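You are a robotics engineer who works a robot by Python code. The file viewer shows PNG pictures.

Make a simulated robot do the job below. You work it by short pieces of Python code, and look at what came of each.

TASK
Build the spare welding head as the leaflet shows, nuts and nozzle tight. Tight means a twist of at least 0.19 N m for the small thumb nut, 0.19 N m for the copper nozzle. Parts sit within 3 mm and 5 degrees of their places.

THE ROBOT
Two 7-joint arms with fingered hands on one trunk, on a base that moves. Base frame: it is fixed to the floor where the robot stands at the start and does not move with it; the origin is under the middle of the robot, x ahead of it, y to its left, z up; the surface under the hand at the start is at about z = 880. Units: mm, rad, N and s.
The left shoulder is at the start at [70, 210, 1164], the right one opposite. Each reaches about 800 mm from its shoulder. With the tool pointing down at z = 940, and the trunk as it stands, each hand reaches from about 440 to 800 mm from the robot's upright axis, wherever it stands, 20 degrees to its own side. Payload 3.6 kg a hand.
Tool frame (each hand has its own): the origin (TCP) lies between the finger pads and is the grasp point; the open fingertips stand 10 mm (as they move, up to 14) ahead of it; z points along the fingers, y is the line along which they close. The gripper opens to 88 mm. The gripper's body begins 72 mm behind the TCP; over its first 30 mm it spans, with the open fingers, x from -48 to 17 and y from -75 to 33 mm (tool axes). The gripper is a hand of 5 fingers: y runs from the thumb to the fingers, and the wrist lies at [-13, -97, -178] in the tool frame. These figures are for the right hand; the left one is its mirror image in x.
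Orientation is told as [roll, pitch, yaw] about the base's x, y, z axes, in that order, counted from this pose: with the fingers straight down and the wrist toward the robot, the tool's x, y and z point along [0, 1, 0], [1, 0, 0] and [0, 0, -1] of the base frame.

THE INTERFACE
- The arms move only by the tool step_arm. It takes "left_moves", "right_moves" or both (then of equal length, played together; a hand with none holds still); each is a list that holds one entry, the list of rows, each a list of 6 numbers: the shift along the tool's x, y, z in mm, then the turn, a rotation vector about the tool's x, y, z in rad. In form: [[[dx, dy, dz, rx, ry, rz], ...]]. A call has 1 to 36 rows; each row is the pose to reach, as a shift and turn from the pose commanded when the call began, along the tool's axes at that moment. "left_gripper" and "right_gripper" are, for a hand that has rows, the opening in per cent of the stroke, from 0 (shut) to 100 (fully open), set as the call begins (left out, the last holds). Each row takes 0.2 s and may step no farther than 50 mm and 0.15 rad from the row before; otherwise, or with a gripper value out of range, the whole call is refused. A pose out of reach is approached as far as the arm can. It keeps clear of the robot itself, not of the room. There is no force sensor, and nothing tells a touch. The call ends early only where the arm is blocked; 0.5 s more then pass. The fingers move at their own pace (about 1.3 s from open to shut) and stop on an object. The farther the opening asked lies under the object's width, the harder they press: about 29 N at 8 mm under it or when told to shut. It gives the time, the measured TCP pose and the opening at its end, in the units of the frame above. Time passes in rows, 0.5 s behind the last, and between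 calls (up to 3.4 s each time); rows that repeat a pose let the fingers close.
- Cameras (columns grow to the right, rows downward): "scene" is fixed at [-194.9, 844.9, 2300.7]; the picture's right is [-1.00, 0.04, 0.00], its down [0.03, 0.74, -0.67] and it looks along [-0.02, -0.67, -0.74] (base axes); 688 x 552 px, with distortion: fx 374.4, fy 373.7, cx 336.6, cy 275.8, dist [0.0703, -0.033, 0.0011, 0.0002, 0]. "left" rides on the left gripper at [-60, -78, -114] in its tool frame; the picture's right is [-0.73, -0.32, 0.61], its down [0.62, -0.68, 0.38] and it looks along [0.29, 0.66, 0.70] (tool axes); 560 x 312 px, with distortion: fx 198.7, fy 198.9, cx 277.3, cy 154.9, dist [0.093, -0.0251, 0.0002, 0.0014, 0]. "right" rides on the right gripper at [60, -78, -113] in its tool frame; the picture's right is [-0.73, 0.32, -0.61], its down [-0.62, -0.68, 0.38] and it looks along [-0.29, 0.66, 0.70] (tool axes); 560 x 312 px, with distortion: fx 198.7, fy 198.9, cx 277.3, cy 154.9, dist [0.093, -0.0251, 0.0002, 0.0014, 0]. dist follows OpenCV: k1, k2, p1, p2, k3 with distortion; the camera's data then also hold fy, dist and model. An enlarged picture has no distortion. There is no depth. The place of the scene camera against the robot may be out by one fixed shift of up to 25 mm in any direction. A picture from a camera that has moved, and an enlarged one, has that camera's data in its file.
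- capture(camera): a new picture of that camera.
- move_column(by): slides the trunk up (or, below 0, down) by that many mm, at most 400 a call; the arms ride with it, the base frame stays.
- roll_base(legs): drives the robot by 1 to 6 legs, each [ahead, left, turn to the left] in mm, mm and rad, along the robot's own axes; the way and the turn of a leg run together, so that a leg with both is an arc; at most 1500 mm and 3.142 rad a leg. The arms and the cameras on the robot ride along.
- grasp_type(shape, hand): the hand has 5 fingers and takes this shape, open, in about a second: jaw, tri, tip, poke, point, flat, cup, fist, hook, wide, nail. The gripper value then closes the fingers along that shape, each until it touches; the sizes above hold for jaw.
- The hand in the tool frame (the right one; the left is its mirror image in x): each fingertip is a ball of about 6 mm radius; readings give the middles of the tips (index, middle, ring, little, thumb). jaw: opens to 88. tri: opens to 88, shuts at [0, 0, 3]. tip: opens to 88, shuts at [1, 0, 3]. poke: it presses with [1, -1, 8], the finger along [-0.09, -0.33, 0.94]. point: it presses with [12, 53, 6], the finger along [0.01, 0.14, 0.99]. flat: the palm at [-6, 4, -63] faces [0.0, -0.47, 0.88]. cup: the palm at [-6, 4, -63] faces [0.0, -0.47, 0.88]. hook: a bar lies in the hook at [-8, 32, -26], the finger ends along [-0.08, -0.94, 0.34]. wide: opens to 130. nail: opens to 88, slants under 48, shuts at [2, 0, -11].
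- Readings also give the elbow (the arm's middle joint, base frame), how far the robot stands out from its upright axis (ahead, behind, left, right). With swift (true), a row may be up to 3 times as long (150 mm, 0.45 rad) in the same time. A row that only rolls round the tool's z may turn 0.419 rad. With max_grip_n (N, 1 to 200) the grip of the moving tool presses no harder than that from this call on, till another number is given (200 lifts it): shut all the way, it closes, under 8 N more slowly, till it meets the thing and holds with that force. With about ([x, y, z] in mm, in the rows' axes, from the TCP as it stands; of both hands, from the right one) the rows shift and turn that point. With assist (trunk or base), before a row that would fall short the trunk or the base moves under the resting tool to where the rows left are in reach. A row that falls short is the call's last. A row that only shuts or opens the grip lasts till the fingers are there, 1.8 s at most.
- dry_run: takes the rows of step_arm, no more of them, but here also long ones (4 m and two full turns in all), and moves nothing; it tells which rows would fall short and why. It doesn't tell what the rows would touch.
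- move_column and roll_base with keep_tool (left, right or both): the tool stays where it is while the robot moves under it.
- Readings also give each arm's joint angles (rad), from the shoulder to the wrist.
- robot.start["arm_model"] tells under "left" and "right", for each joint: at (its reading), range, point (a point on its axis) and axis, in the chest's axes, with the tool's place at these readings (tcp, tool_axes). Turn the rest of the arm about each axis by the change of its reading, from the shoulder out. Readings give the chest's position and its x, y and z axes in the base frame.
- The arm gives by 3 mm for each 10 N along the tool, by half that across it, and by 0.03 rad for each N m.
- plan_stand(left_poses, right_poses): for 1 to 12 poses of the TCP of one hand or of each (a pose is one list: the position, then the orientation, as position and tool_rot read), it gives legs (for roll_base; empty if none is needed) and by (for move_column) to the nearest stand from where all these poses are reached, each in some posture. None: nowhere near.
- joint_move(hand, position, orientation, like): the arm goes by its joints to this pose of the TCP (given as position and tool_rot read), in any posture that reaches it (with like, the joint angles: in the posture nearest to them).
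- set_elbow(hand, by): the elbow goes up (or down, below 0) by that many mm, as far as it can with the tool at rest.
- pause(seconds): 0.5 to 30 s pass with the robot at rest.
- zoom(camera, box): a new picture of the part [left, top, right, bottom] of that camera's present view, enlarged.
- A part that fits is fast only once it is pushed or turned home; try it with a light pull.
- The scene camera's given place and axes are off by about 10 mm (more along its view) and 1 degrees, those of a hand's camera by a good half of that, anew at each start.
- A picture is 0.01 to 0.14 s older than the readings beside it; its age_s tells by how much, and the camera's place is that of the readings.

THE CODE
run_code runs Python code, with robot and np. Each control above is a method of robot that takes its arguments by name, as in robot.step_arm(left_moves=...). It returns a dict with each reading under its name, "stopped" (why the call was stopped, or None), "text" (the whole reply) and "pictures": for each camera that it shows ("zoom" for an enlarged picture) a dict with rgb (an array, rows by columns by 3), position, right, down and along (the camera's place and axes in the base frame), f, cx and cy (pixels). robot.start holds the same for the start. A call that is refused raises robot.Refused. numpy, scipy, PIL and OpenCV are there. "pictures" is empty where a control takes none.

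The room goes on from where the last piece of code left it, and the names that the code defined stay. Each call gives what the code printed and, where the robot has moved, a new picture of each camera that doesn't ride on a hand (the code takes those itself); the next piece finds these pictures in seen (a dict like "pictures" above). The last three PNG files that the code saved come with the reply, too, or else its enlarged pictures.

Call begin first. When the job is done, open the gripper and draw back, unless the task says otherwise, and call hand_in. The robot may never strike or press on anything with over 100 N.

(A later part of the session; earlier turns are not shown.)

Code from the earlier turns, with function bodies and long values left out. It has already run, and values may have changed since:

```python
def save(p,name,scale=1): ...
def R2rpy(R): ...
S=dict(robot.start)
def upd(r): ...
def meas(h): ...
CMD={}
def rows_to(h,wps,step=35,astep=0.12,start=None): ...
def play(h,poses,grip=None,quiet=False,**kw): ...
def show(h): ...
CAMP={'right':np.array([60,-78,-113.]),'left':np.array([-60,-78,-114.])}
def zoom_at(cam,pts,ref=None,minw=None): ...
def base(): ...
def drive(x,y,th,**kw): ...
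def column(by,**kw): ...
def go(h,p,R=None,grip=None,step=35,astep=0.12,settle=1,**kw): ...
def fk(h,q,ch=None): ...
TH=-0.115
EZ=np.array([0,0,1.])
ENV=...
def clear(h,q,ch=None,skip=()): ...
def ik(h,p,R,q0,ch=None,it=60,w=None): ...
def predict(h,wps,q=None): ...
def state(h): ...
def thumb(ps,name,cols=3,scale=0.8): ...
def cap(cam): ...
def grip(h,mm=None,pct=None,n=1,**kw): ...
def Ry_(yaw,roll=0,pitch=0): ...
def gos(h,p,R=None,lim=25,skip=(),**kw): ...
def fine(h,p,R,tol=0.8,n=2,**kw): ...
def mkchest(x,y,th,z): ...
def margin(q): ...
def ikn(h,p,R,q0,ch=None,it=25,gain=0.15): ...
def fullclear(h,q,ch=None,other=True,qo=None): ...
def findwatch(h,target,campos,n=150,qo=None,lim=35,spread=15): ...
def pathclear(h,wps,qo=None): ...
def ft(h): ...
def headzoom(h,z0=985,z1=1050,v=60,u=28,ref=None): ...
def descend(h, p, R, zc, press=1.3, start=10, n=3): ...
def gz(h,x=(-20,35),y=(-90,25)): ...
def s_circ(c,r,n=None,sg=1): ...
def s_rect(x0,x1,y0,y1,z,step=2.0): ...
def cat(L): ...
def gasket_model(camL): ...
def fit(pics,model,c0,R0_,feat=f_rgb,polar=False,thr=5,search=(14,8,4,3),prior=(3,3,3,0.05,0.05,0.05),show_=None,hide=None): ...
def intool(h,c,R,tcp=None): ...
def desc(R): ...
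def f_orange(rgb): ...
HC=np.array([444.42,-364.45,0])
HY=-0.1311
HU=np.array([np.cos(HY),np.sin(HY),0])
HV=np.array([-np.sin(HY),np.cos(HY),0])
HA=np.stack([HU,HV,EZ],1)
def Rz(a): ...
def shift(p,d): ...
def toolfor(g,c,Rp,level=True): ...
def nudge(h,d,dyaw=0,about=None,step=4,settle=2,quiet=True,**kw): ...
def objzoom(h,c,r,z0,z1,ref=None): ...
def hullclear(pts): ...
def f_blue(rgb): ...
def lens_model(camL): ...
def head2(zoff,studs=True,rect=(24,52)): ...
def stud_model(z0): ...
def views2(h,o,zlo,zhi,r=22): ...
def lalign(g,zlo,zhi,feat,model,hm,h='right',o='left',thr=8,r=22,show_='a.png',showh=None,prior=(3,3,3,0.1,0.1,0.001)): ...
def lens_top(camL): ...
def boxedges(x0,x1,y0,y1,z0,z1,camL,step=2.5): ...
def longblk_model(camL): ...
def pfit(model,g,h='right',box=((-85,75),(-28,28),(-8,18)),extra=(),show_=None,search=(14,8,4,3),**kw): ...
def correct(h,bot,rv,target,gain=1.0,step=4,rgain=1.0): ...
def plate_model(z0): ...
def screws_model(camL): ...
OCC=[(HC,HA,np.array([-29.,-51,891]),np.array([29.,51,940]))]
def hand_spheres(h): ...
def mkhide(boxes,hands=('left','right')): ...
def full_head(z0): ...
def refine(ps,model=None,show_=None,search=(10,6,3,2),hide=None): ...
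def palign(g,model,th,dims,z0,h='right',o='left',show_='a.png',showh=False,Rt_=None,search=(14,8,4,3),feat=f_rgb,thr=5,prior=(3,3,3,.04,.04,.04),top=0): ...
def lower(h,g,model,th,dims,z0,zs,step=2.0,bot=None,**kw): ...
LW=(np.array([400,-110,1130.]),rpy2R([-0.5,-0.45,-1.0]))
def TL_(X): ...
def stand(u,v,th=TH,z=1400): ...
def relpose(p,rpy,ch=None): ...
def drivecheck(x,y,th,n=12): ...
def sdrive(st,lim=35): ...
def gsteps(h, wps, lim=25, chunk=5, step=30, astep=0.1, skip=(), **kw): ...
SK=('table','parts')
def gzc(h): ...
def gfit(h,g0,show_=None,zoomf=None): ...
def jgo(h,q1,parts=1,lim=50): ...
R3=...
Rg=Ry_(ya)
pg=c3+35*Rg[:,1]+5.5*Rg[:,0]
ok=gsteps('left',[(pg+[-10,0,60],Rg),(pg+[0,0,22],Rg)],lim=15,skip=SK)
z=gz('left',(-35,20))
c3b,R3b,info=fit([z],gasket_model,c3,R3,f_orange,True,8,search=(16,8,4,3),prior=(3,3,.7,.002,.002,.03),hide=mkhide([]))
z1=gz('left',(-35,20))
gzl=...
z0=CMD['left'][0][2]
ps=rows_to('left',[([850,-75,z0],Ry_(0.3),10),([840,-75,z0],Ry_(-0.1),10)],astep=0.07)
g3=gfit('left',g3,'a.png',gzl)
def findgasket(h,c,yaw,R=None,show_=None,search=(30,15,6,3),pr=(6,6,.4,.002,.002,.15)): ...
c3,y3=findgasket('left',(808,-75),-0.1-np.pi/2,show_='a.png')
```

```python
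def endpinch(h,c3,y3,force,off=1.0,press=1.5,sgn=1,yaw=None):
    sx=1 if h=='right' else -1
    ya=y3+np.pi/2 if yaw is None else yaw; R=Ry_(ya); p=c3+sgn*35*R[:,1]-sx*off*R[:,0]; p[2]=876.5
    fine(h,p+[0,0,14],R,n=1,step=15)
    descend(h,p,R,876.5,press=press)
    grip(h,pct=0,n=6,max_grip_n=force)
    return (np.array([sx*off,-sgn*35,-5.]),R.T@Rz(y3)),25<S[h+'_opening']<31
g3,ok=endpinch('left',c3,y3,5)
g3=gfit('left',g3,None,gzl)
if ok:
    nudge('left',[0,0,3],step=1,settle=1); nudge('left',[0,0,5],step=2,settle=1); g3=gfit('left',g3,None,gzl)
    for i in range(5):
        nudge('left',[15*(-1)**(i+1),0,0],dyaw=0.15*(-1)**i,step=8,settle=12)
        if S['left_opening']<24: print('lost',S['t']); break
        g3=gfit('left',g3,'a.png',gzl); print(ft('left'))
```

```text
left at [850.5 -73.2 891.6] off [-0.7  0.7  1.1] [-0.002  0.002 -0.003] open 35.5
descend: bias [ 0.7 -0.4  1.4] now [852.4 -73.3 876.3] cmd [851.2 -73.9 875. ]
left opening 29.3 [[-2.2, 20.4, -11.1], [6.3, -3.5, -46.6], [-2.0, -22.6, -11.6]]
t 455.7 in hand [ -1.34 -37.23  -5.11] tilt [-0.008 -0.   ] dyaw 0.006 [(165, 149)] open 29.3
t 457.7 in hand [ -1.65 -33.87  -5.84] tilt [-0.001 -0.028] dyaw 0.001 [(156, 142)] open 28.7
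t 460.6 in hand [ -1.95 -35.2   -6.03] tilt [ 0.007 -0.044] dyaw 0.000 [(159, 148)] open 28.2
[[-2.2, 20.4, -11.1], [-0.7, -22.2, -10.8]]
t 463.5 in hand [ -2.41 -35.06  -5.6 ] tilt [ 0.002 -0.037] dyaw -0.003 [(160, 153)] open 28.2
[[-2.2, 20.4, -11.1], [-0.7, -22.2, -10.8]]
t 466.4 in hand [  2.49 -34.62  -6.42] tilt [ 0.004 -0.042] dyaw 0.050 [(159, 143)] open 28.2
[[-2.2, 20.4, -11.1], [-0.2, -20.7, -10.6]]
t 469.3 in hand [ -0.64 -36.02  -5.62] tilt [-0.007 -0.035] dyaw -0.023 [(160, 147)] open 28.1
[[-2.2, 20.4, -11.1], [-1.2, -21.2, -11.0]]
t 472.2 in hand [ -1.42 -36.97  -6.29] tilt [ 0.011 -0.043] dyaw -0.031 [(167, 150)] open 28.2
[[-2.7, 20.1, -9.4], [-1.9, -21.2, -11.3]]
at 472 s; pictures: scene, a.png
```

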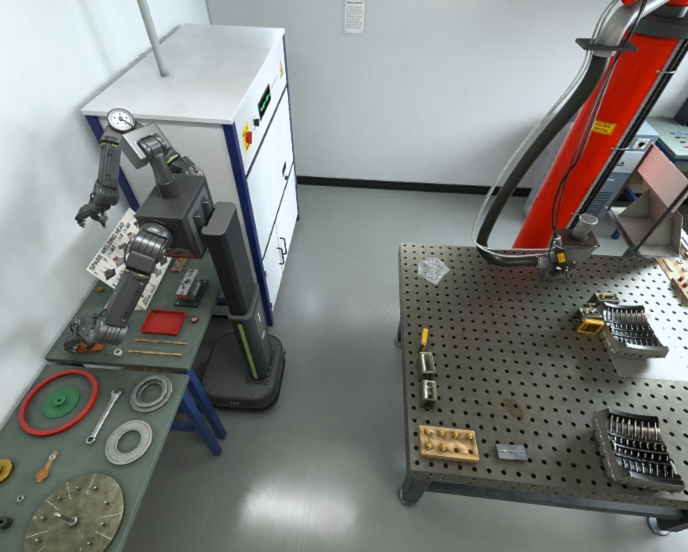

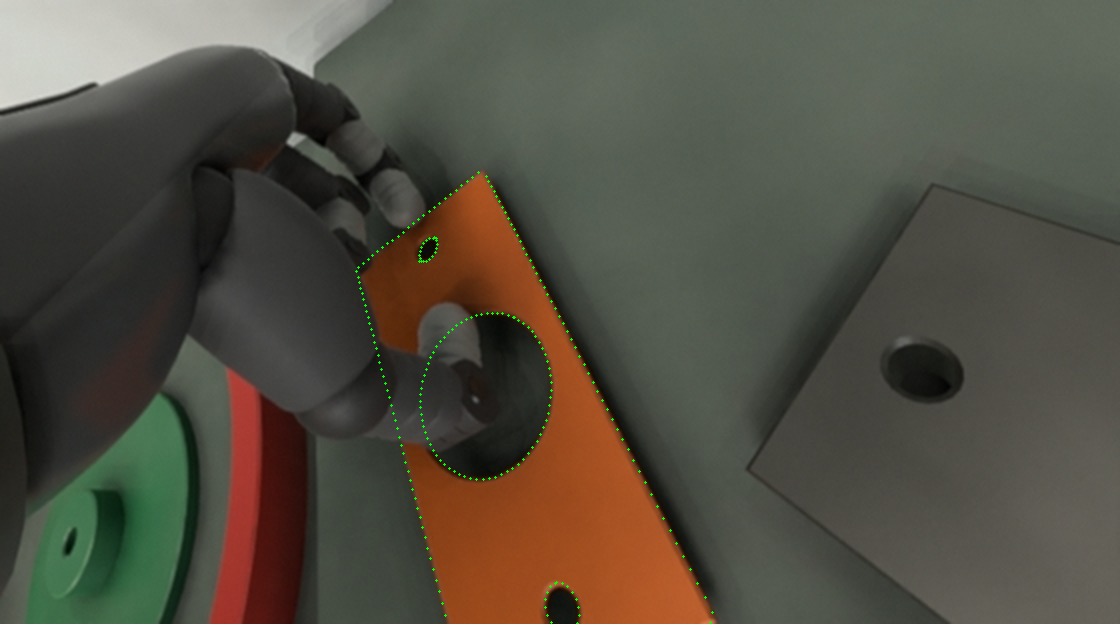

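```python
def with_state(ch,qs,fn):
    old=dict(S); oc=dict(CMD)
    S['chest position']=ch[0].tolist(); S['chest axes']=ch[1].T.tolist()
    for h,q in qs.items(): S[h+'_joint angles']=list(q); CMD[h]=fk(h,q,ch)[:2]
    try: return fn()
    finally: S.clear(); S.update(old); CMD.update(oc)
for st in (stand(-330,412,z=1400),stand(-330,412,z=1300),stand(-330,500,z=1350)):
    ch=mkchest(*st); print(np.round(st,2))
    for z_ in(1040,965):
        q,ep,er=ikn('left',HC-35*HV+[0,0,z_],Ry_(HY-np.pi/2),[1.5,0.6,-2,1.8,2.0,-0.7,-0.7],ch); print('  ',z_,q.round(2),round(ep,1),round(margin(q),2))
    def f():
        bs=findwatch('right',HC+[0,0,1000],[370,-570,1120],n=250,qo=q,lim=45,spread=25)
        for b in bs[:3]: print('     ',round(b[0],2),b[1].round(),R2rpy(b[2]).round(2),b[3].round(2),(b[1]+b[2]@CAMP['right']).round(),{k:round(v) for k,v in b[4].items() if v<80})
    with_state(ch,{'left':q,'right':S['right_joint angles']},f)
```

```text
[   0.06 -298.25   -0.12 1400.  ]
   1040 [ 1.46  0.33 -2.02  1.57  1.84 -0.5  -0.57] 0.0 0.54
   965 [ 1.27  0.27 -2.01  1.38  1.85 -0.46 -0.74] 0.0 0.55
      0.77 [ 459. -524. 1035.] [ 1.04 -0.42 -0.18] [-0.11  0.51 -0.15  1.63 -1.1   0.55  2.44] [ 337. -569. 1100.] {'cab': 68, 'parts': 78, 'blk1': 76, 'arm': 45}
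[   0.06 -298.25   -0.12 1300.  ]
   1040 [ 1.66  0.39 -1.95  1.71  1.91 -0.62 -0.47] 0.0 0.62
   965 [ 1.52  0.34 -2.01  1.61  1.84 -0.52 -0.54] 0.0 0.56
      0.09 [ 325. -454. 1024.] [-0.55  1.16 -2.71] [-0.04  0.84 -0.27  2.44  1.17 -1.41  3.  ] [ 346. -563. 1119.] {'cab': 65, 'parts': 64, 'arm': 75}
      -0.04 [ 351. -442. 1021.] [ 0.74  1.18 -1.38] [ 0.09  1.01 -0.63  2.5   0.68 -1.08  2.98] [ 337. -529. 1137.] {'table': 78, 'cab': 53, 'head': 66, 'parts': 56, 'blk1': 46, 'arm': 53}
[  10.15 -210.84   -0.12 1350.  ]
   1040 [ 1.54  0.1  -1.97  1.45  1.87 -0.55 -0.42] 0.0 0.5
   965 [ 1.37  0.05 -2.    1.29  1.85 -0.5  -0.54] 0.0 0.45
      0.86 [ 271. -472. 1085.] [-1.34  1.06  3.02] [ 1.89  1.71 -2.43  2.17  2.23 -1.02  2.09] [ 321. -599. 1136.] {'cab': 56}
      0.85 [ 421. -486. 1075.] [ 1.   -0.61  0.09] [-0.18  0.66  0.09  1.74 -0.93  0.91  2.35] [ 303. -558. 1120.] {'arm': 55}
      0.8 [ 478. -542. 1060.] [ 0.96 -0.78  0.03] [ 0.05  0.56  0.12  1.39 -0.89  1.07  2.1 ] [ 348. -602. 1086.] {'cab': 51, 'arm': 72}
at 472 s; pictures: none, as the robot has not moved
```

```python
def held(h,lo,hi):
    o=S[h+'_opening']; print('  opening',o,'t',S['t']); assert lo<o<hi,'lost it'
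ps=rows_to('left',[([820,-70,915],Ry_(-0.1),8),([780,-85,925],Ry_(-0.1),12)],astep=0.06); play('left',ps); held('left',24,32)
sdrive(stand(-330,412),lim=10); held('left',24,32)
ps=rows_to('left',[([520,-150,935],Ry_(-0.3),15)],astep=0.06); play('left',ps); held('left',24,32)
b=base(); r=drive(-10,-170,-0.12,keep_tool='left'); held('left',24,32)
column(-90,keep_tool='left'); held('left',24,32); state('left'); state('right')
g3=gfit('left',g3,'a.png',gzl)
```

```text
left t 474.6 pos [778.2 -84.9 925.5] rpy [ 0.    -0.002 -0.096] open 27.9 err [-1.8  0.1  0.5] [-0.    -0.002  0.004]
  opening 27.9 t 474.6
drive clearance {'l:table': 34, 'l:tray': 55}
base [  -7.8   -299.5     -0.114] None
u,v [-338.  410.    0.] [  -7.7   -299.5     -0.114]
  opening 28.3 t 478.3
left t 480.3 pos [ 518.6 -150.9  934.4] rpy [ 0.     0.002 -0.301] open 28.3 err [-1.4 -0.9 -0.6] [ 0.001  0.002 -0.001]
  opening 28.3 t 480.3
base [  -2.6   -171.6     -0.116] None
  opening 26.9 t 484.0
chest [-4.3, -171.3, 1313.8] None
  opening 28.2 t 486.1
left q [0.771, 0.581, -1.196, 1.791, 0.391, -1.199, 0.979] elbow [295.3, 149.6, 1127.5] {'table': (65, 'fing'), 'cab': (593, 'cam'), 'wall': (389, 'fing'), 'leaf': (138, 'fing'), 'head': (143, 'cam'), 'tray': (40, 'fing'), 'parts': (345, 'cam'), 'studL': (116, 'cam'), 'studR': (196, 'cam'), 'blk1': (107, 'cam'), 'gusL': (204, 'fing'), 'gusR': (433, 'fing')}
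right q [2.293, 0.3, -2.147, 2.251, 1.094, -1.206, 1.803] elbow [264.5, -481.2, 1497.7] {'table': (313, 'fing'), 'cab': (245, 'upper'), 'wall': (463, 'fing'), 'leaf': (288, 'fing'), 'head': (256, 'fing'), 'tray': (288, 'fing'), 'parts': (377, 'fing'), 'studL': (176, 'fing'), 'studR': (215, 'fing'), 'blk1': (227, 'fing'), 'gusL': (259, 'fing'), 'gusR': (398, 'fing')}
t 486.1 in hand [ -1.9  -35.72  -6.4 ] tilt [-0.001 -0.043] dyaw -0.016 [(55, 52)] open 28.2
at 486 s; pictures: scene, a.png
```

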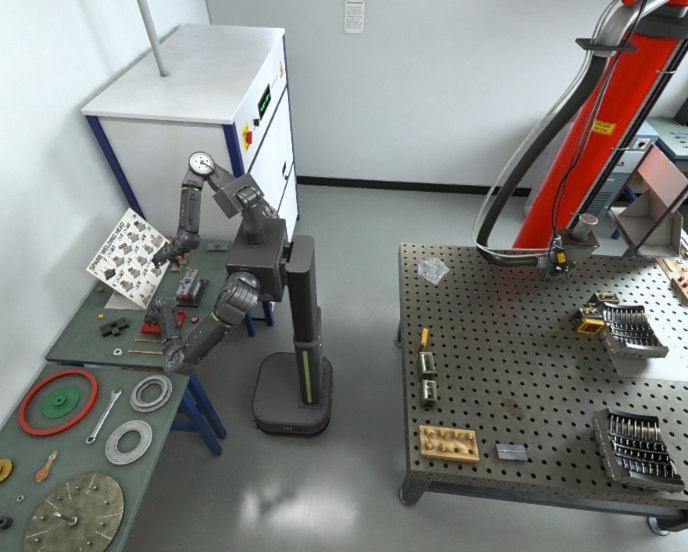

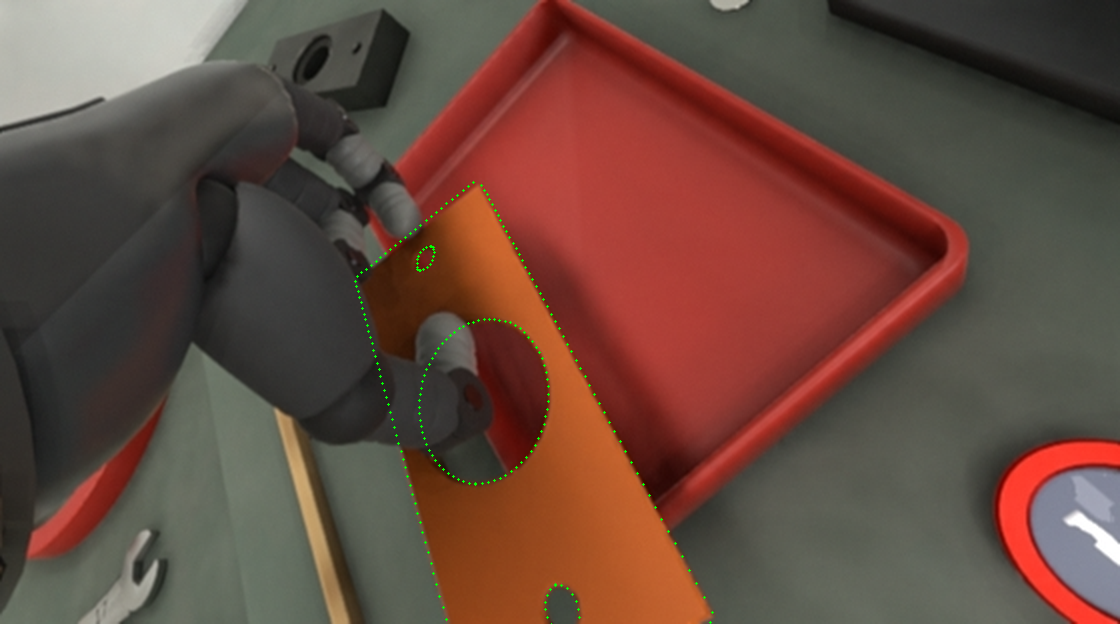

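```python
def elbow(h,by):
    r=upd(robot.set_elbow(hand=h,by=float(by))); print('elbow',S[h+'_elbow'],S[h+'_joint angles'],r['stopped'])
RW=(np.array([345,-545,1070.]),Ry_(0.35))
print(predict('right',[RW]))
gsteps('right',[RW],lim=35,step=45,chunk=4)
elbow('left',130); held('left',24,32)
RG=Rz(HY+np.pi)  # gasket frame; its y axis points along tool y here
tL,RL_=toolfor(g3,HC+[0,0,1046],RG); print(tL,R2rpy(RL_))
q=np.array(S['left_joint angles']); wL=[([510,-170,1045],Ry_(-0.6),15),([470,-260,1048],Ry_(-1.4),15),(tL+[0,0,6],RL_,15)]
for p,R in rows_to('left',wL,60,0.2)[::3]:
    q,ep,er=ik('left',p,R,q); print(p.round(),q.round(2),round(ep,1),round(min(fullclear('left',q).values())),round(fullclear('left',q)['arm']))
```

```text
{'q': array([ 2.36,  1.81, -2.5 ,  2.27,  1.28, -0.92,  0.09]), 'miss': np.float64(0.0), 'table': (198, 'fing'), 'cab': (63, 'upper'), 'wall': (465, 'fing'), 'leaf': (278, 'fing'), 'head': (175, 'fing'), 'tray': (263, 'fing'), 'parts': (153, 'fing'), 'studL': (131, 'fing'), 'studR': (102, 'fing'), 'blk1': (143, 'fing'), 'gusL': (240, 'fing'), 'gusR': (245, 'fing')}
right t 490.5 pos [ 345.9 -544.4 1067.7] rpy [-0.001 -0.003  0.353] open 61.7 err [ 0.9  0.6 -2.3] [ 0.    -0.003  0.003]
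   [1.979, 1.728, -2.194, 2.276, 1.281, -0.801, 0.155] {}
elbow [366.6, 138.0, 1260.5] [1.428, 0.553, -2.042, 1.791, 0.548, -0.929, 1.569] None
  opening 28.0 t 492.1
[ 441.083 -400.065 1039.602] [ 0.     0.    -1.717]
[ 518. -155.  950.] [ 1.46  0.56 -2.04  1.81  0.59 -0.91  1.52] 0.0 31 304
[ 514. -161.  991.] [ 1.57  0.59 -2.05  1.88  0.7  -0.87  1.4 ] 0.0 72 307
[ 511. -168. 1031.] [ 1.68  0.61 -2.05  1.93  0.84 -0.82  1.25] 0.0 113 311
[ 499. -196. 1046.] [ 1.75  0.57 -2.09  1.91  1.   -0.65  0.97] 0.0 97 298
[ 481. -234. 1047.] [ 1.82  0.44 -2.18  1.81  1.38 -0.43  0.46] 0.0 53 242
[ 467. -274. 1048.] [ 1.77  0.34 -2.1   1.69  1.78 -0.45 -0.1 ] 0.1 16 191
[ 458. -316. 1047.] [ 1.7   0.24 -2.03  1.58  1.86 -0.51 -0.23] 0.0 13 147
[ 450. -358. 1046.] [ 1.64  0.12 -1.95  1.45  1.92 -0.59 -0.37] 0.0 7 104
[ 441. -400. 1046.] [ 1.58 -0.01 -1.88  1.28  1.98 -0.68 -0.52] 0.1 11 62
at 492 s; pictures: scene
```

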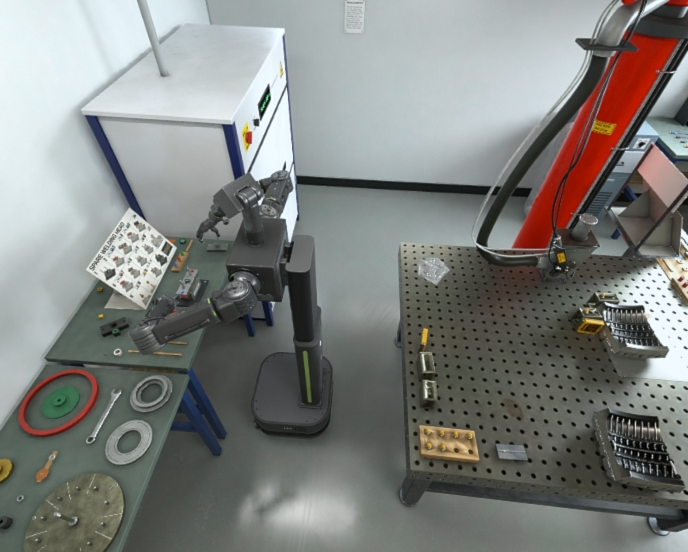

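```python
def gasket_model(camL):
    X,T=cat([s_rect(-24,24,-52,52,0),s_circ([0,0,0],18,sg=-1),s_circ([0,42,0],3.75,sg=-1),s_circ([0,-42,0],3.75,sg=-1)])
    N=np.cross(T,EZ); vis=((camL-X)*N).sum(1)>0
    X=X.copy(); X[:,2]=np.where(vis,-1.6,0.0); return X,T
def stack_model(z0,extra=()):
    fh=full_head(z0)
    def m(camL):
        L=[fh(camL)]
        for f in extra: L.append(f(camL))
        return cat(L)
    return m
LBc=np.array([-0.2,-0.25,25.6]); LBR=Rz(-0.004)
def longblk_on(camL):
    X,T=cat(boxedges(-24,24,-79,79,-24,0,LBR.T@(camL-LBc))+[s_circ([0,67,0],9.7),s_circ([0,-67,0],9.7)]); return X@LBR.T+LBc,T@LBR.T
def galign(g,h,o,hm,show_='a.png',showh=False):
    rh,ro=cap(h),cap(o); tt,Rt=rh['tcp']; c0=tt+Rt@g[0]; Rp0=Rt@g[1]; zt=c0[2]
    bx=lambda hh,ref,uu,v0,v1,z0,z1:zoom_at(hh,[HC+HU*a+HV*b+EZ*c for a in(-uu,uu) for b in(v0,v1) for c in(z0,z1)],ref)
    a=bx(h,rh,26,-54,54,zt-10,zt); A=bx(h,rh,48,-78,78,890,970); b=bx(o,ro,26,-54,54,zt-25,zt); B=bx(o,ro,45,-75,75,892,1000)
    hd=mkhide(OCC+[(c0,Rp0,np.array([-27,-55,-4]),np.array([27,55,2]))])
    dh=refine([A],hm,show_='b.png' if showh else None,hide=hd); do=refine([B,b],hm,show_='c.png' if showh else None,hide=hd)
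    c,Rp,info=fit([shift(a,dh),shift(b,do)],gasket_model,c0+dh,Rp0,f_orange,True,8,search=(16,8,4,3),show_=show_,hide=mkhide([]))
    Rq=Rp if Rp[:,0]@HU>0 else Rp@Rz(np.pi); dy=HY-np.arctan2(Rq[1,0],Rq[0,0])
    print('centre',(c-HC).round(2),desc(Rq),'dyaw %.4f'%dy,info,'holes',[(HA.T@(c+Rq@np.array([0,y,0])-HC)-[0,y,0]).round(2) for y in(42,-42)],'open',S[h+'_opening'])
    return c,dy,intool(h,c-dh,Rp,(tt,Rt))
ps=rows_to('left',wL,astep=0.07); play('left',ps+[ps[-1]]); held('left',24,32)
go('left',tL+[0,0,-5],RL_,step=5,settle=2)
HM=stack_model(29,[longblk_on])
c,dy,g3=galign(g3,'left','right',HM,showh=True)
```

```text
left t 499.0 pos [ 442.5 -399.9 1042.9] rpy [ 0.003  0.    -1.708] open 28.0 err [ 1.4  0.2 -2.7] [-0.    -0.003  0.009]
  opening 28.0 t 499.0
left t 501.0 pos [ 442.2 -399.7 1033.5] rpy [ 0.     0.002 -1.717] open 28.0 err [ 1.1  0.4 -1.1] [ 0.002 -0.     0.   ]
  cam shift [ 1.75 -0.91 -0.37] [(248, 190)]
  cam shift [ 0.09  0.36 -0.65] [(611, 548), (537, 435)]
centre [   0.1    -0.05 1036.74] yaw -0.1142 tilt [-0.077  0.024] dyaw -0.0169 [(167, 154), (79, 70)] holes [array([  -0.55,   -0.04, 1036.11]), array([   0.77,   -0.02, 1037.38])] open 28.0
at 501 s; pictures: scene, b.png, c.png, a.png
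```

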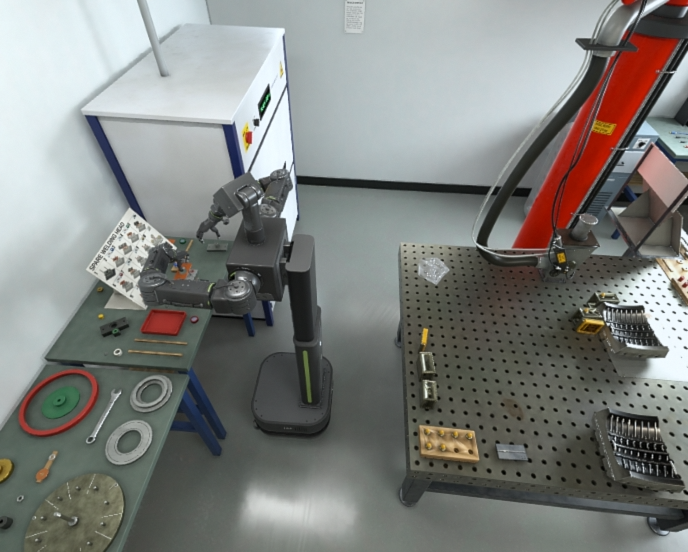

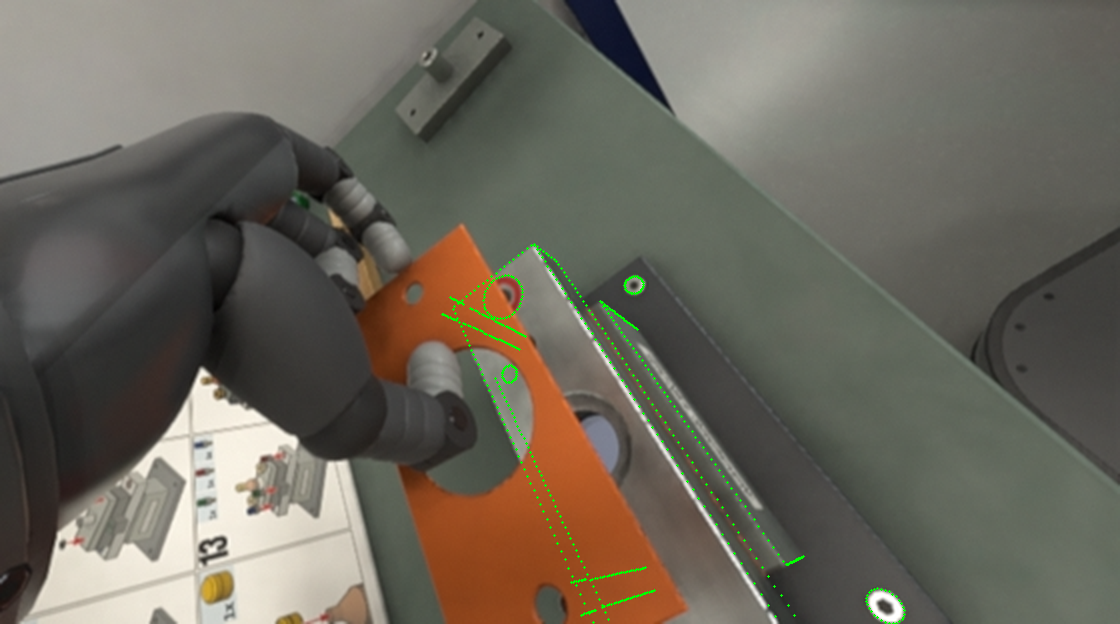

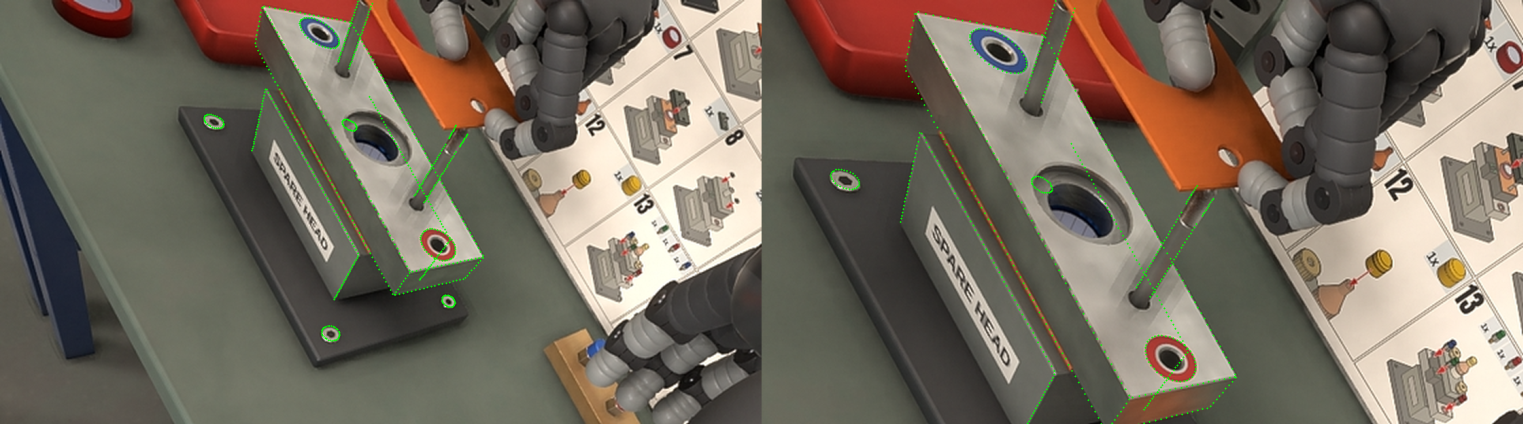

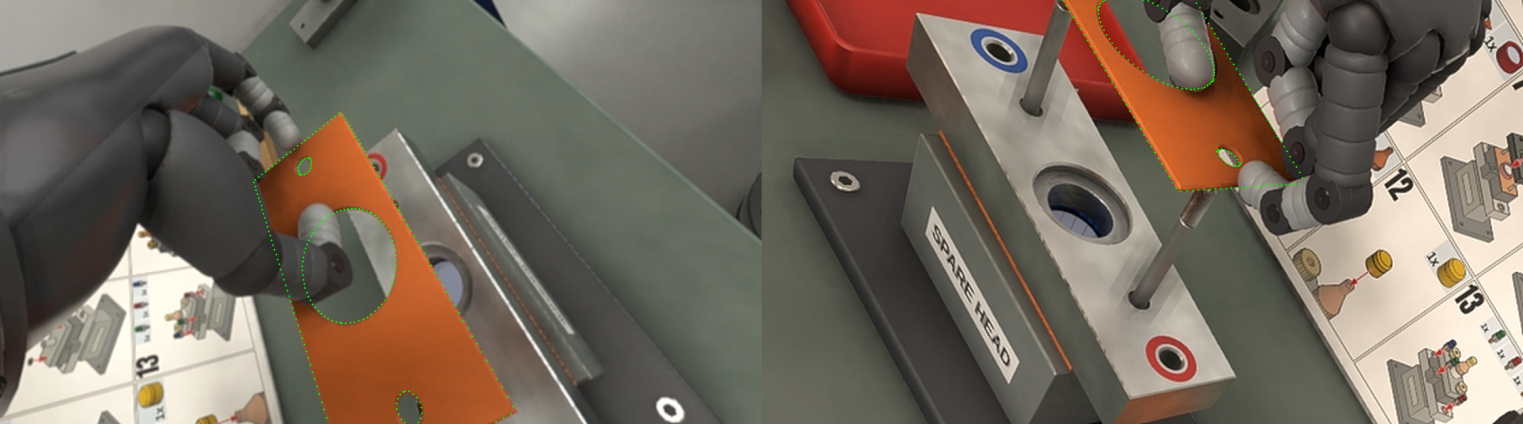

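```python
def gthread(g,h,o,hm,c,dy):
    nudge(h,np.r_[-(c-HC)[:2],1029.5-c[2]],dyaw=dy,about=c,step=3)
    for i in range(4):
        c,dy,g=galign(g,h,o,hm,show_=None)
        if np.linalg.norm((c-HC)[:2])+42*abs(dy)<0.95: break
        nudge(h,np.r_[-0.7*(c-HC)[:2],1029-c[2]],dyaw=0.7*dy,about=c)
    else: print('not aligned'); return c,dy,g
    nudge(h,[0,0,1020-c[2]],step=1.3)
    return galign(g,h,o,hm)
c,dy,g3=gthread(g3,'left','right',HM,c,dy)
```

```text
cam shift [ 0.58 -0.02 -0.28] [(221, 170)]
  cam shift [ 0.22  0.36 -0.68] [(541, 479), (446, 342)]
centre [   0.43   -1.05 1030.17] yaw -0.1305 tilt [-0.097 -0.004] dyaw -0.0006 [(165, 148), (82, 71)] holes [array([   0.47,   -0.99, 1030.84]), array([   0.66,   -0.98, 1029.5 ])] open 27.9
  cam shift [ 1.56  0.64 -0.47] [(227, 173)]
  cam shift [ 0.12  0.37 -0.63] [(541, 480), (440, 336)]
centre [  -0.24   -0.32 1029.48] yaw -0.1315 tilt [-0.096 -0.009] dyaw 0.0004 [(165, 143), (85, 76)] holes [array([  -0.26,   -0.35, 1030.37]), array([  -0.12,   -0.33, 1028.58])] open 27.9
  cam shift [-0.1  -0.78 -0.65] [(232, 180)]
  cam shift [ 0.11  0.32 -0.61] [(518, 459), (398, 296)]
centre [   0.5    -0.15 1019.68] yaw -0.1334 tilt [-0.095 -0.005] dyaw 0.0023 [(163, 145), (81, 66)] holes [array([   0.55,   -0.09, 1020.41]), array([   0.49,   -0.08, 1018.95])] open 28.0
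at 505 s; pictures: scene, a.png
```

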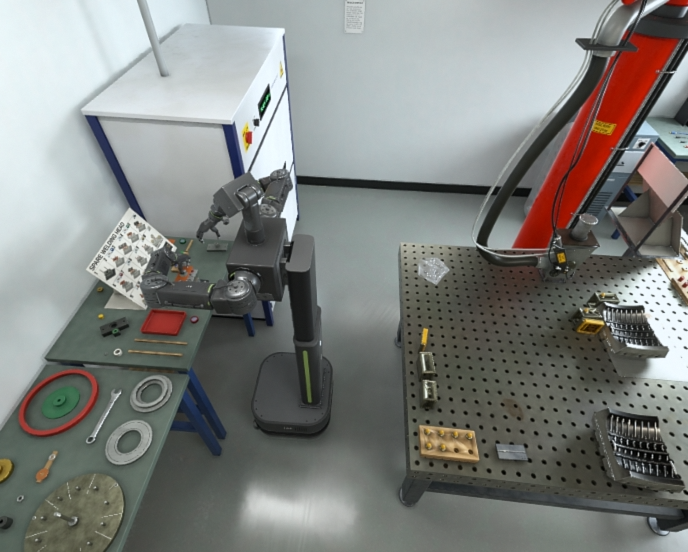

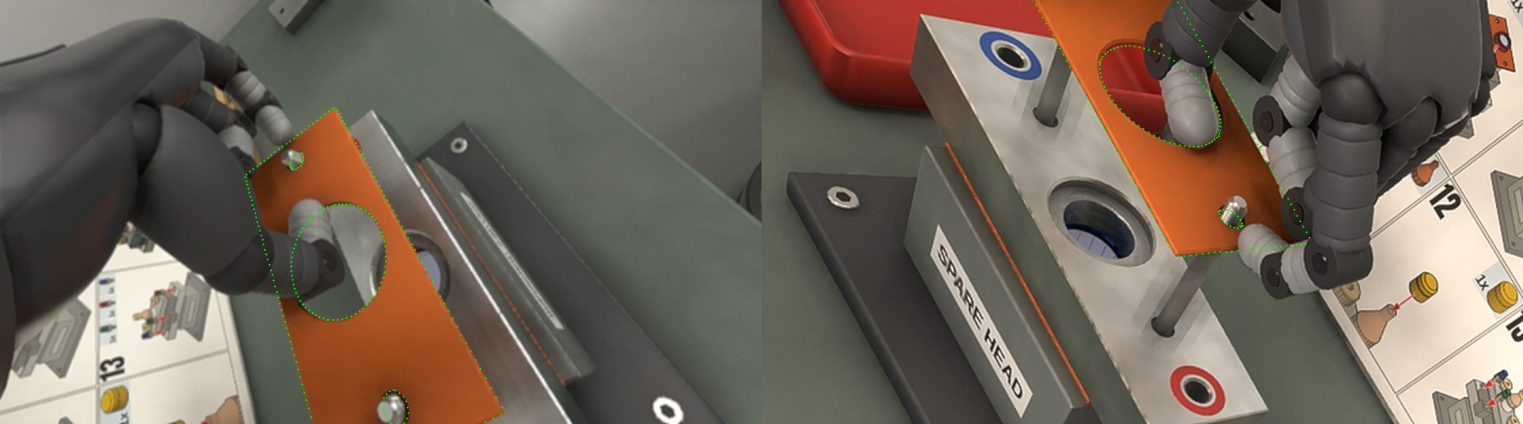

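```python
correct('left',c,HV*0.095,HC+[0,0,1016],gain=0.5,step=2)
zs=[]
for d in (14,14,15):
    nudge('left',[0,0,-d],step=2.5); show('left')
    zs.append(zoom_at('right',[HC+b*HV+[a,0,z_] for a in(-25,25) for b in(-55,10) for z_ in(965,1030)]))
    if abs(meas('left')[0][2]-CMD['left'][0][2])>3.5 or S['left_opening']<24: break
thumb(zs,'a.png',3,0.9)
```

```text
left t 507.6 pos [ 438.5 -401.   997.4] rpy [-0.096 -0.006 -1.734] open 27.3 err [-1.  -1.9 -1.7] [-0.003  0.002  0.001]
left t 509.3 pos [ 439.3 -398.5  984. ] rpy [-0.096 -0.006 -1.734] open 27.4 err [-0.2  0.6 -1.1] [-0.003  0.002  0.001]
left t 511.0 pos [ 440.2 -396.9  969.1] rpy [-0.093 -0.006 -1.735] open 27.9 err [ 0.7  2.2 -1. ] [-0.003 -0.001 -0.   ]
at 511 s; pictures: scene, a.png
```

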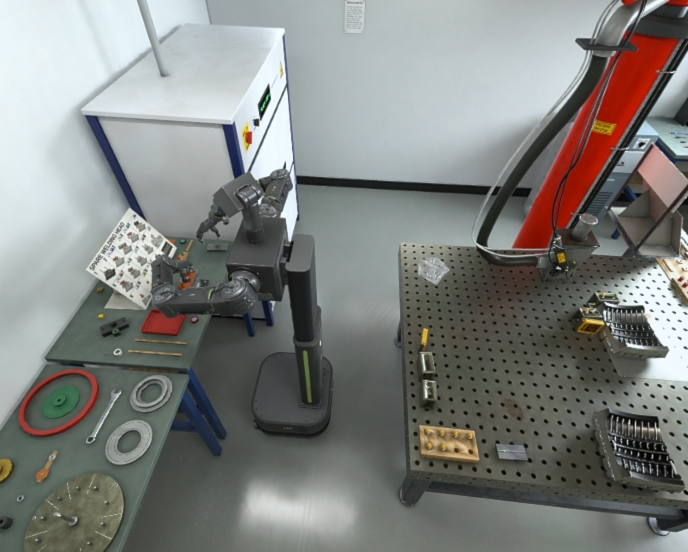

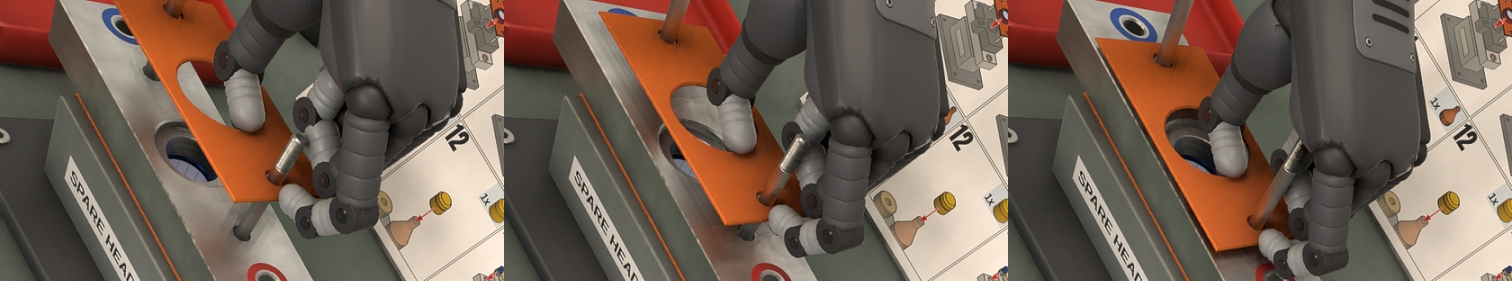

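```python
import inspect
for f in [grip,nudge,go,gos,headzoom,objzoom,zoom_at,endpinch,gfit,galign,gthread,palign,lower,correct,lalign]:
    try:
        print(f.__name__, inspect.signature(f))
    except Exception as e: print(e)
show()
grip('left',36,n=4)
nudge('left',[2,0,85],step=15)
show()
```

```text
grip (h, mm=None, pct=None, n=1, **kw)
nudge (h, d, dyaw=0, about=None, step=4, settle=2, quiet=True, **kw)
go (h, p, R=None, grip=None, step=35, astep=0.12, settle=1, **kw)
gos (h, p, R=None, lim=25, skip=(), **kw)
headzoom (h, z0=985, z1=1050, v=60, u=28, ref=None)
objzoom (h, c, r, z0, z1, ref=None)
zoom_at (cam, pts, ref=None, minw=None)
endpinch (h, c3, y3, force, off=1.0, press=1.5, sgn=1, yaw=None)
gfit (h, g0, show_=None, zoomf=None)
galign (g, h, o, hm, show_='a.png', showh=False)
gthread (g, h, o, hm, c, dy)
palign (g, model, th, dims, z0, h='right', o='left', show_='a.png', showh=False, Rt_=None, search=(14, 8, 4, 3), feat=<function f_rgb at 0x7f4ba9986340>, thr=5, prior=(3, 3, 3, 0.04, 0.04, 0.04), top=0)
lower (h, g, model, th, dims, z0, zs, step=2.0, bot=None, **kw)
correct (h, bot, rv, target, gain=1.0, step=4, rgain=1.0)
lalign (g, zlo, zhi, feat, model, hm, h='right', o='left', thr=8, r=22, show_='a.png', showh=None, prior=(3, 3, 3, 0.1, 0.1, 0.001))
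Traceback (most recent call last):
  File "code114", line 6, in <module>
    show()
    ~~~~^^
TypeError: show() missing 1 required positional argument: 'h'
at 511 s; pictures: none, as the robot has not moved
```

```python
show('left')
grip('left',36,n=4)
nudge('left',[2,0,85],step=15)
show('left')
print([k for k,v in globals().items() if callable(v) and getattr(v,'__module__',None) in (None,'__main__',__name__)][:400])
```

```text
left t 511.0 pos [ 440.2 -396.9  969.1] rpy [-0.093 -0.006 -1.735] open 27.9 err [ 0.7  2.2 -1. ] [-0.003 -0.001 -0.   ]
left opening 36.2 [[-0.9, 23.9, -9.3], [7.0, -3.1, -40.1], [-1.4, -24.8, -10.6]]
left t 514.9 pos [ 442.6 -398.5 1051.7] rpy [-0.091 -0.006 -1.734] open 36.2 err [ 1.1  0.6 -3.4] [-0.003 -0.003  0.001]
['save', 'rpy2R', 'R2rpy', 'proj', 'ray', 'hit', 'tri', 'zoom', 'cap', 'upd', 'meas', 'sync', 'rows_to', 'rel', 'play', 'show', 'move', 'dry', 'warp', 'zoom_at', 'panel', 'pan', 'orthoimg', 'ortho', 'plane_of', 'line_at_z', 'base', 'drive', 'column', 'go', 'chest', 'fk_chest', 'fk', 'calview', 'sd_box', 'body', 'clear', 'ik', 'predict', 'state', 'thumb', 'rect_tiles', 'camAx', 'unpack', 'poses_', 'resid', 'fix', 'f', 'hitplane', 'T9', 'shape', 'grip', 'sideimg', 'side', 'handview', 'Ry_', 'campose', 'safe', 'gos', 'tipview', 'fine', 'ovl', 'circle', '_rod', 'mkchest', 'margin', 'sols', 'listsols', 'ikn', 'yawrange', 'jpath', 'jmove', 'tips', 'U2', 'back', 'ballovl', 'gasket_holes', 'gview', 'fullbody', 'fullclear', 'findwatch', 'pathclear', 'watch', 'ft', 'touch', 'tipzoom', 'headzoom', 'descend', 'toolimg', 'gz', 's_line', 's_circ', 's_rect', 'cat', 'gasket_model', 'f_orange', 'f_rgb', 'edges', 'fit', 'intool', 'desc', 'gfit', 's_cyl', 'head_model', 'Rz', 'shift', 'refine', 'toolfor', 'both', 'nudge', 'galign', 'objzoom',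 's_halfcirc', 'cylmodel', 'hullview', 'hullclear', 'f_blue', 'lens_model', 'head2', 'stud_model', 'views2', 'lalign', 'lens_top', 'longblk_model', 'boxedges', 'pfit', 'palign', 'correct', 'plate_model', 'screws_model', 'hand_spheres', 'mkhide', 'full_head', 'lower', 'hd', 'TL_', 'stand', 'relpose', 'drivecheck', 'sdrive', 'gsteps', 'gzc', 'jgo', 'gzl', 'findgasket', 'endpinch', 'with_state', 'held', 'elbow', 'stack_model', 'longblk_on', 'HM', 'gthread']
at 515 s; pictures: scene
```

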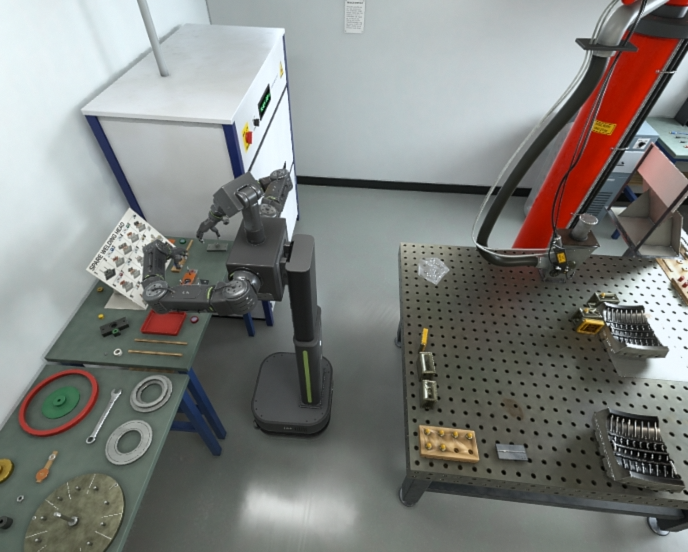

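```python
p=headzoom('right',z0=940,z1=1030,v=85,u=35)
save(p,'a.png') if 1 else None
```

```text
at 515 s; pictures: a.png
```

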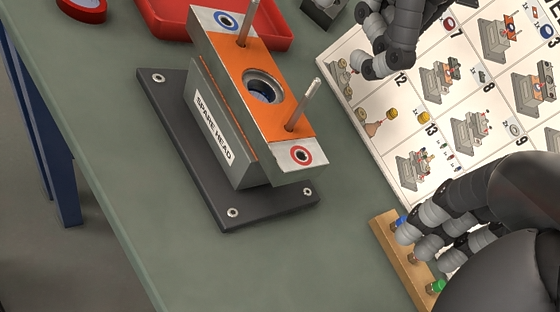

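```python
ENV['blk1']=(HC*[1,1,0],HA,[-24,-79,942],[24,79,969])
p,R=CMD['left']
w=[(p+[0,0,60],R),(np.array([420,-250,1140.]),Ry_(-1.4,-0.25,-0.2)),LW]
print(pathclear('left',w))
ok=gsteps('left',w)
GL=np.array([582,-743,893.])
for yaw in(-0.4,-0.13,0.2):
    w=[(np.array([450,-640,1060.]),Ry_(yaw)),(np.array([560,-735,980.]),Ry_(yaw)),(GL,Ry_(yaw))]
    print(yaw,pathclear('right',w),predict('right',w)['q'])
```

```text
({'table': 189, 'cab': 343, 'wall': 410, 'leaf': 216, 'head': 129, 'tray': 185, 'parts': 168, 'studL': 50, 'studR': 50, 'blk1': 100, 'gusL': 190, 'gusR': 224, 'arm': 62, 'torso': 146, 'headcam': 218}, np.float64(0.1))
left t 519.9 pos [ 399.9 -110.4 1132.3] rpy [-0.495 -0.452 -1.001] open 36.2 err [-0.1 -0.4  2.3] [ 0.001 -0.005  0.001]
   [0.979, 1.278, -1.225, 2.194, 2.204, -0.49, -0.517] {}
-0.4 ({'table': -8, 'cab': 28, 'wall': 249, 'leaf': 34, 'head': 170, 'tray': 312, 'parts': -31, 'studL': 215, 'studR': 133, 'blk1': 132, 'gusL': 294, 'gusR': 92, 'arm': 311, 'torso': 203, 'headcam': 217}, np.float64(21.5)) [ 1.09  0.65 -1.63  0.37  1.83 -0.46 -0.07]
-0.13 ({'table': -11, 'cab': 26, 'wall': 253, 'leaf': 18, 'head': 174, 'tray': 317, 'parts': -33, 'studL': 220, 'studR': 138, 'blk1': 136, 'gusL': 299, 'gusR': 102, 'arm': 311, 'torso': 200, 'headcam': 217}, np.float64(39.9)) [ 1.05  0.54 -1.23  0.09  2.   -0.64 -0.83]
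0.2 ({'table': -3, 'cab': -3, 'wall': 262, 'leaf': -9, 'head': 172, 'tray': 315, 'parts': -31, 'studL': 217, 'studR': 136, 'blk1': 134, 'gusL': 295, 'gusR': 80, 'arm': 311, 'torso': 205, 'headcam': 217}, np.float64(60.8)) [ 1.06  0.57 -1.27  0.09  2.23 -0.84 -1.25]
at 520 s; pictures: scene
```

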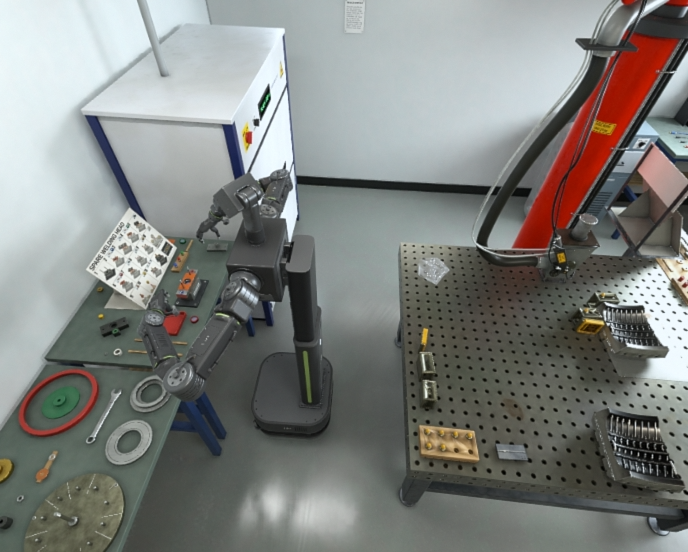

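```python
print(S['chest position'],base(),TL_([*base()[:2],0]),S['right_joint angles'],TH)
q0=np.array(S['right_joint angles'])
GK=np.array([683,-745,876.5])-35*Ry_(-0.145)[:,1]
def evalpath(h,ch,q,wps,skip=('table','parts')):
    # follows wps from posture q with null-space joint-limit avoidance
    st=fk(h,q,ch)[:2]; worst={}; me=0; mm=9; out=[]; q6=9
    for wp in wps:
        for p,R in rows_to(h,[wp],50,0.2,start=st):
            q,ep,er=ikn(h,p,R,q,ch,it=3); me=max(me,ep+200*er); mm=min(mm,margin(q)); q6=min(q6,abs(q[5]))
            for k,v in clear(h,q,ch,skip).items(): worst[k]=min(worst.get(k,1e9),v[0])
            if me>5: return None
        st=(np.array(wp[0],float),wp[1]); out.append(q.copy())
    return {k:v for k,v in worst.items() if v<70},round(mm,2),round(q6,2),out
import time; t0=time.time()
wps=[(np.array([400,-520,1080.]),Ry_(0.35)),(np.array([480,-700,1000.]),Ry_(-0.2)),(GL,Ry_(-0.2)),(GL+[0,0,40],Ry_(-0.145)),(GK+[0,0,40],Ry_(-0.145)),(GK,Ry_(-0.145)),(GK+[0,0,40],Ry_(-0.145)),(np.array([480,-700,1020.]),Ry_(-0.145)),(HC*[1,1,0]+[-5,-35,1040],Ry_(1.44)),(HC*[1,1,0]+[-5,-35,990],Ry_(1.44))]
for u in(-290,-230,-170):
  for v in(410,470):
    for th in(-0.115,-0.45):
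      for z in(1230,1314):
        st=stand(u,v,th,z); ch=mkchest(*st)
        q,ep,er=ikn('right',*wps[0],q0,ch)
        r=evalpath('right',ch,q,wps[1:]) if ep<1 else None
        print(u,v,th,z,r and r[:3])
print(time.time()-t0)
```

```text
[-6.4, -171.4, 1314.5] [  -2.6   -171.6     -0.116] [-347.  538.    0.] [1.908, 1.719, -2.133, 2.274, 1.281, -0.785, 0.162] -0.115
-290 410 -0.115 1230 None
-290 410 -0.115 1314 ({'cab': -83, 'leaf': 13, 'head': 56, 'studL': 18, 'studR': -9, 'blk1': 29, 'gusR': 56}, 0.08, np.float64(0.3))
-290 410 -0.45 1230 None
-290 410 -0.45 1314 None
-290 470 -0.115 1230 ({'cab': -38, 'leaf': 13, 'head': 56, 'studL': 18, 'studR': -9, 'blk1': 29, 'gusR': 56}, 0.1, np.float64(0.45))
-290 470 -0.115 1314 ({'cab': -37, 'leaf': 13, 'head': 56, 'studL': 18, 'studR': -9, 'blk1': 29, 'gusR': 56}, 0.14, np.float64(0.23))
-290 470 -0.45 1230 None
-290 470 -0.45 1314 None
-230 410 -0.115 1230 None
-230 410 -0.115 1314 None
-230 410 -0.45 1230 ({'cab': -84, 'leaf': 13, 'head': 56, 'studL': 18, 'studR': -9, 'blk1': 29, 'gusR': 56}, 0.08, np.float64(0.5))
-230 410 -0.45 1314 ({'cab': -85, 'leaf': 13, 'head': 56, 'studL': 18, 'studR': -9, 'blk1': 29, 'gusR': 56}, 0.12, np.float64(0.27))
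-230 470 -0.115 1230 None
-230 470 -0.115 1314 None
-230 470 -0.45 1230 ({'cab': -42, 'leaf': 13, 'head': 56, 'studL': 18, 'studR': -9, 'blk1': 29, 'gusR': 56}, 0.13, np.float64(0.49))
-230 470 -0.45 1314 ({'cab': -42, 'leaf': 12, 'head': 56, 'studL': 18, 'studR': -9, 'blk1': 29, 'gusR': 56}, 0.16, np.float64(0.32))
-170 410 -0.115 1230 None
-170 410 -0.115 1314 None
-170 410 -0.45 1230 None
-170 410 -0.45 1314 None
-170 470 -0.115 1230 None
-170 470 -0.115 1314 None
-170 470 -0.45 1230 None
-170 470 -0.45 1314 None
1.0872178077697754
at 520 s; pictures: none, as the robot has not moved
```

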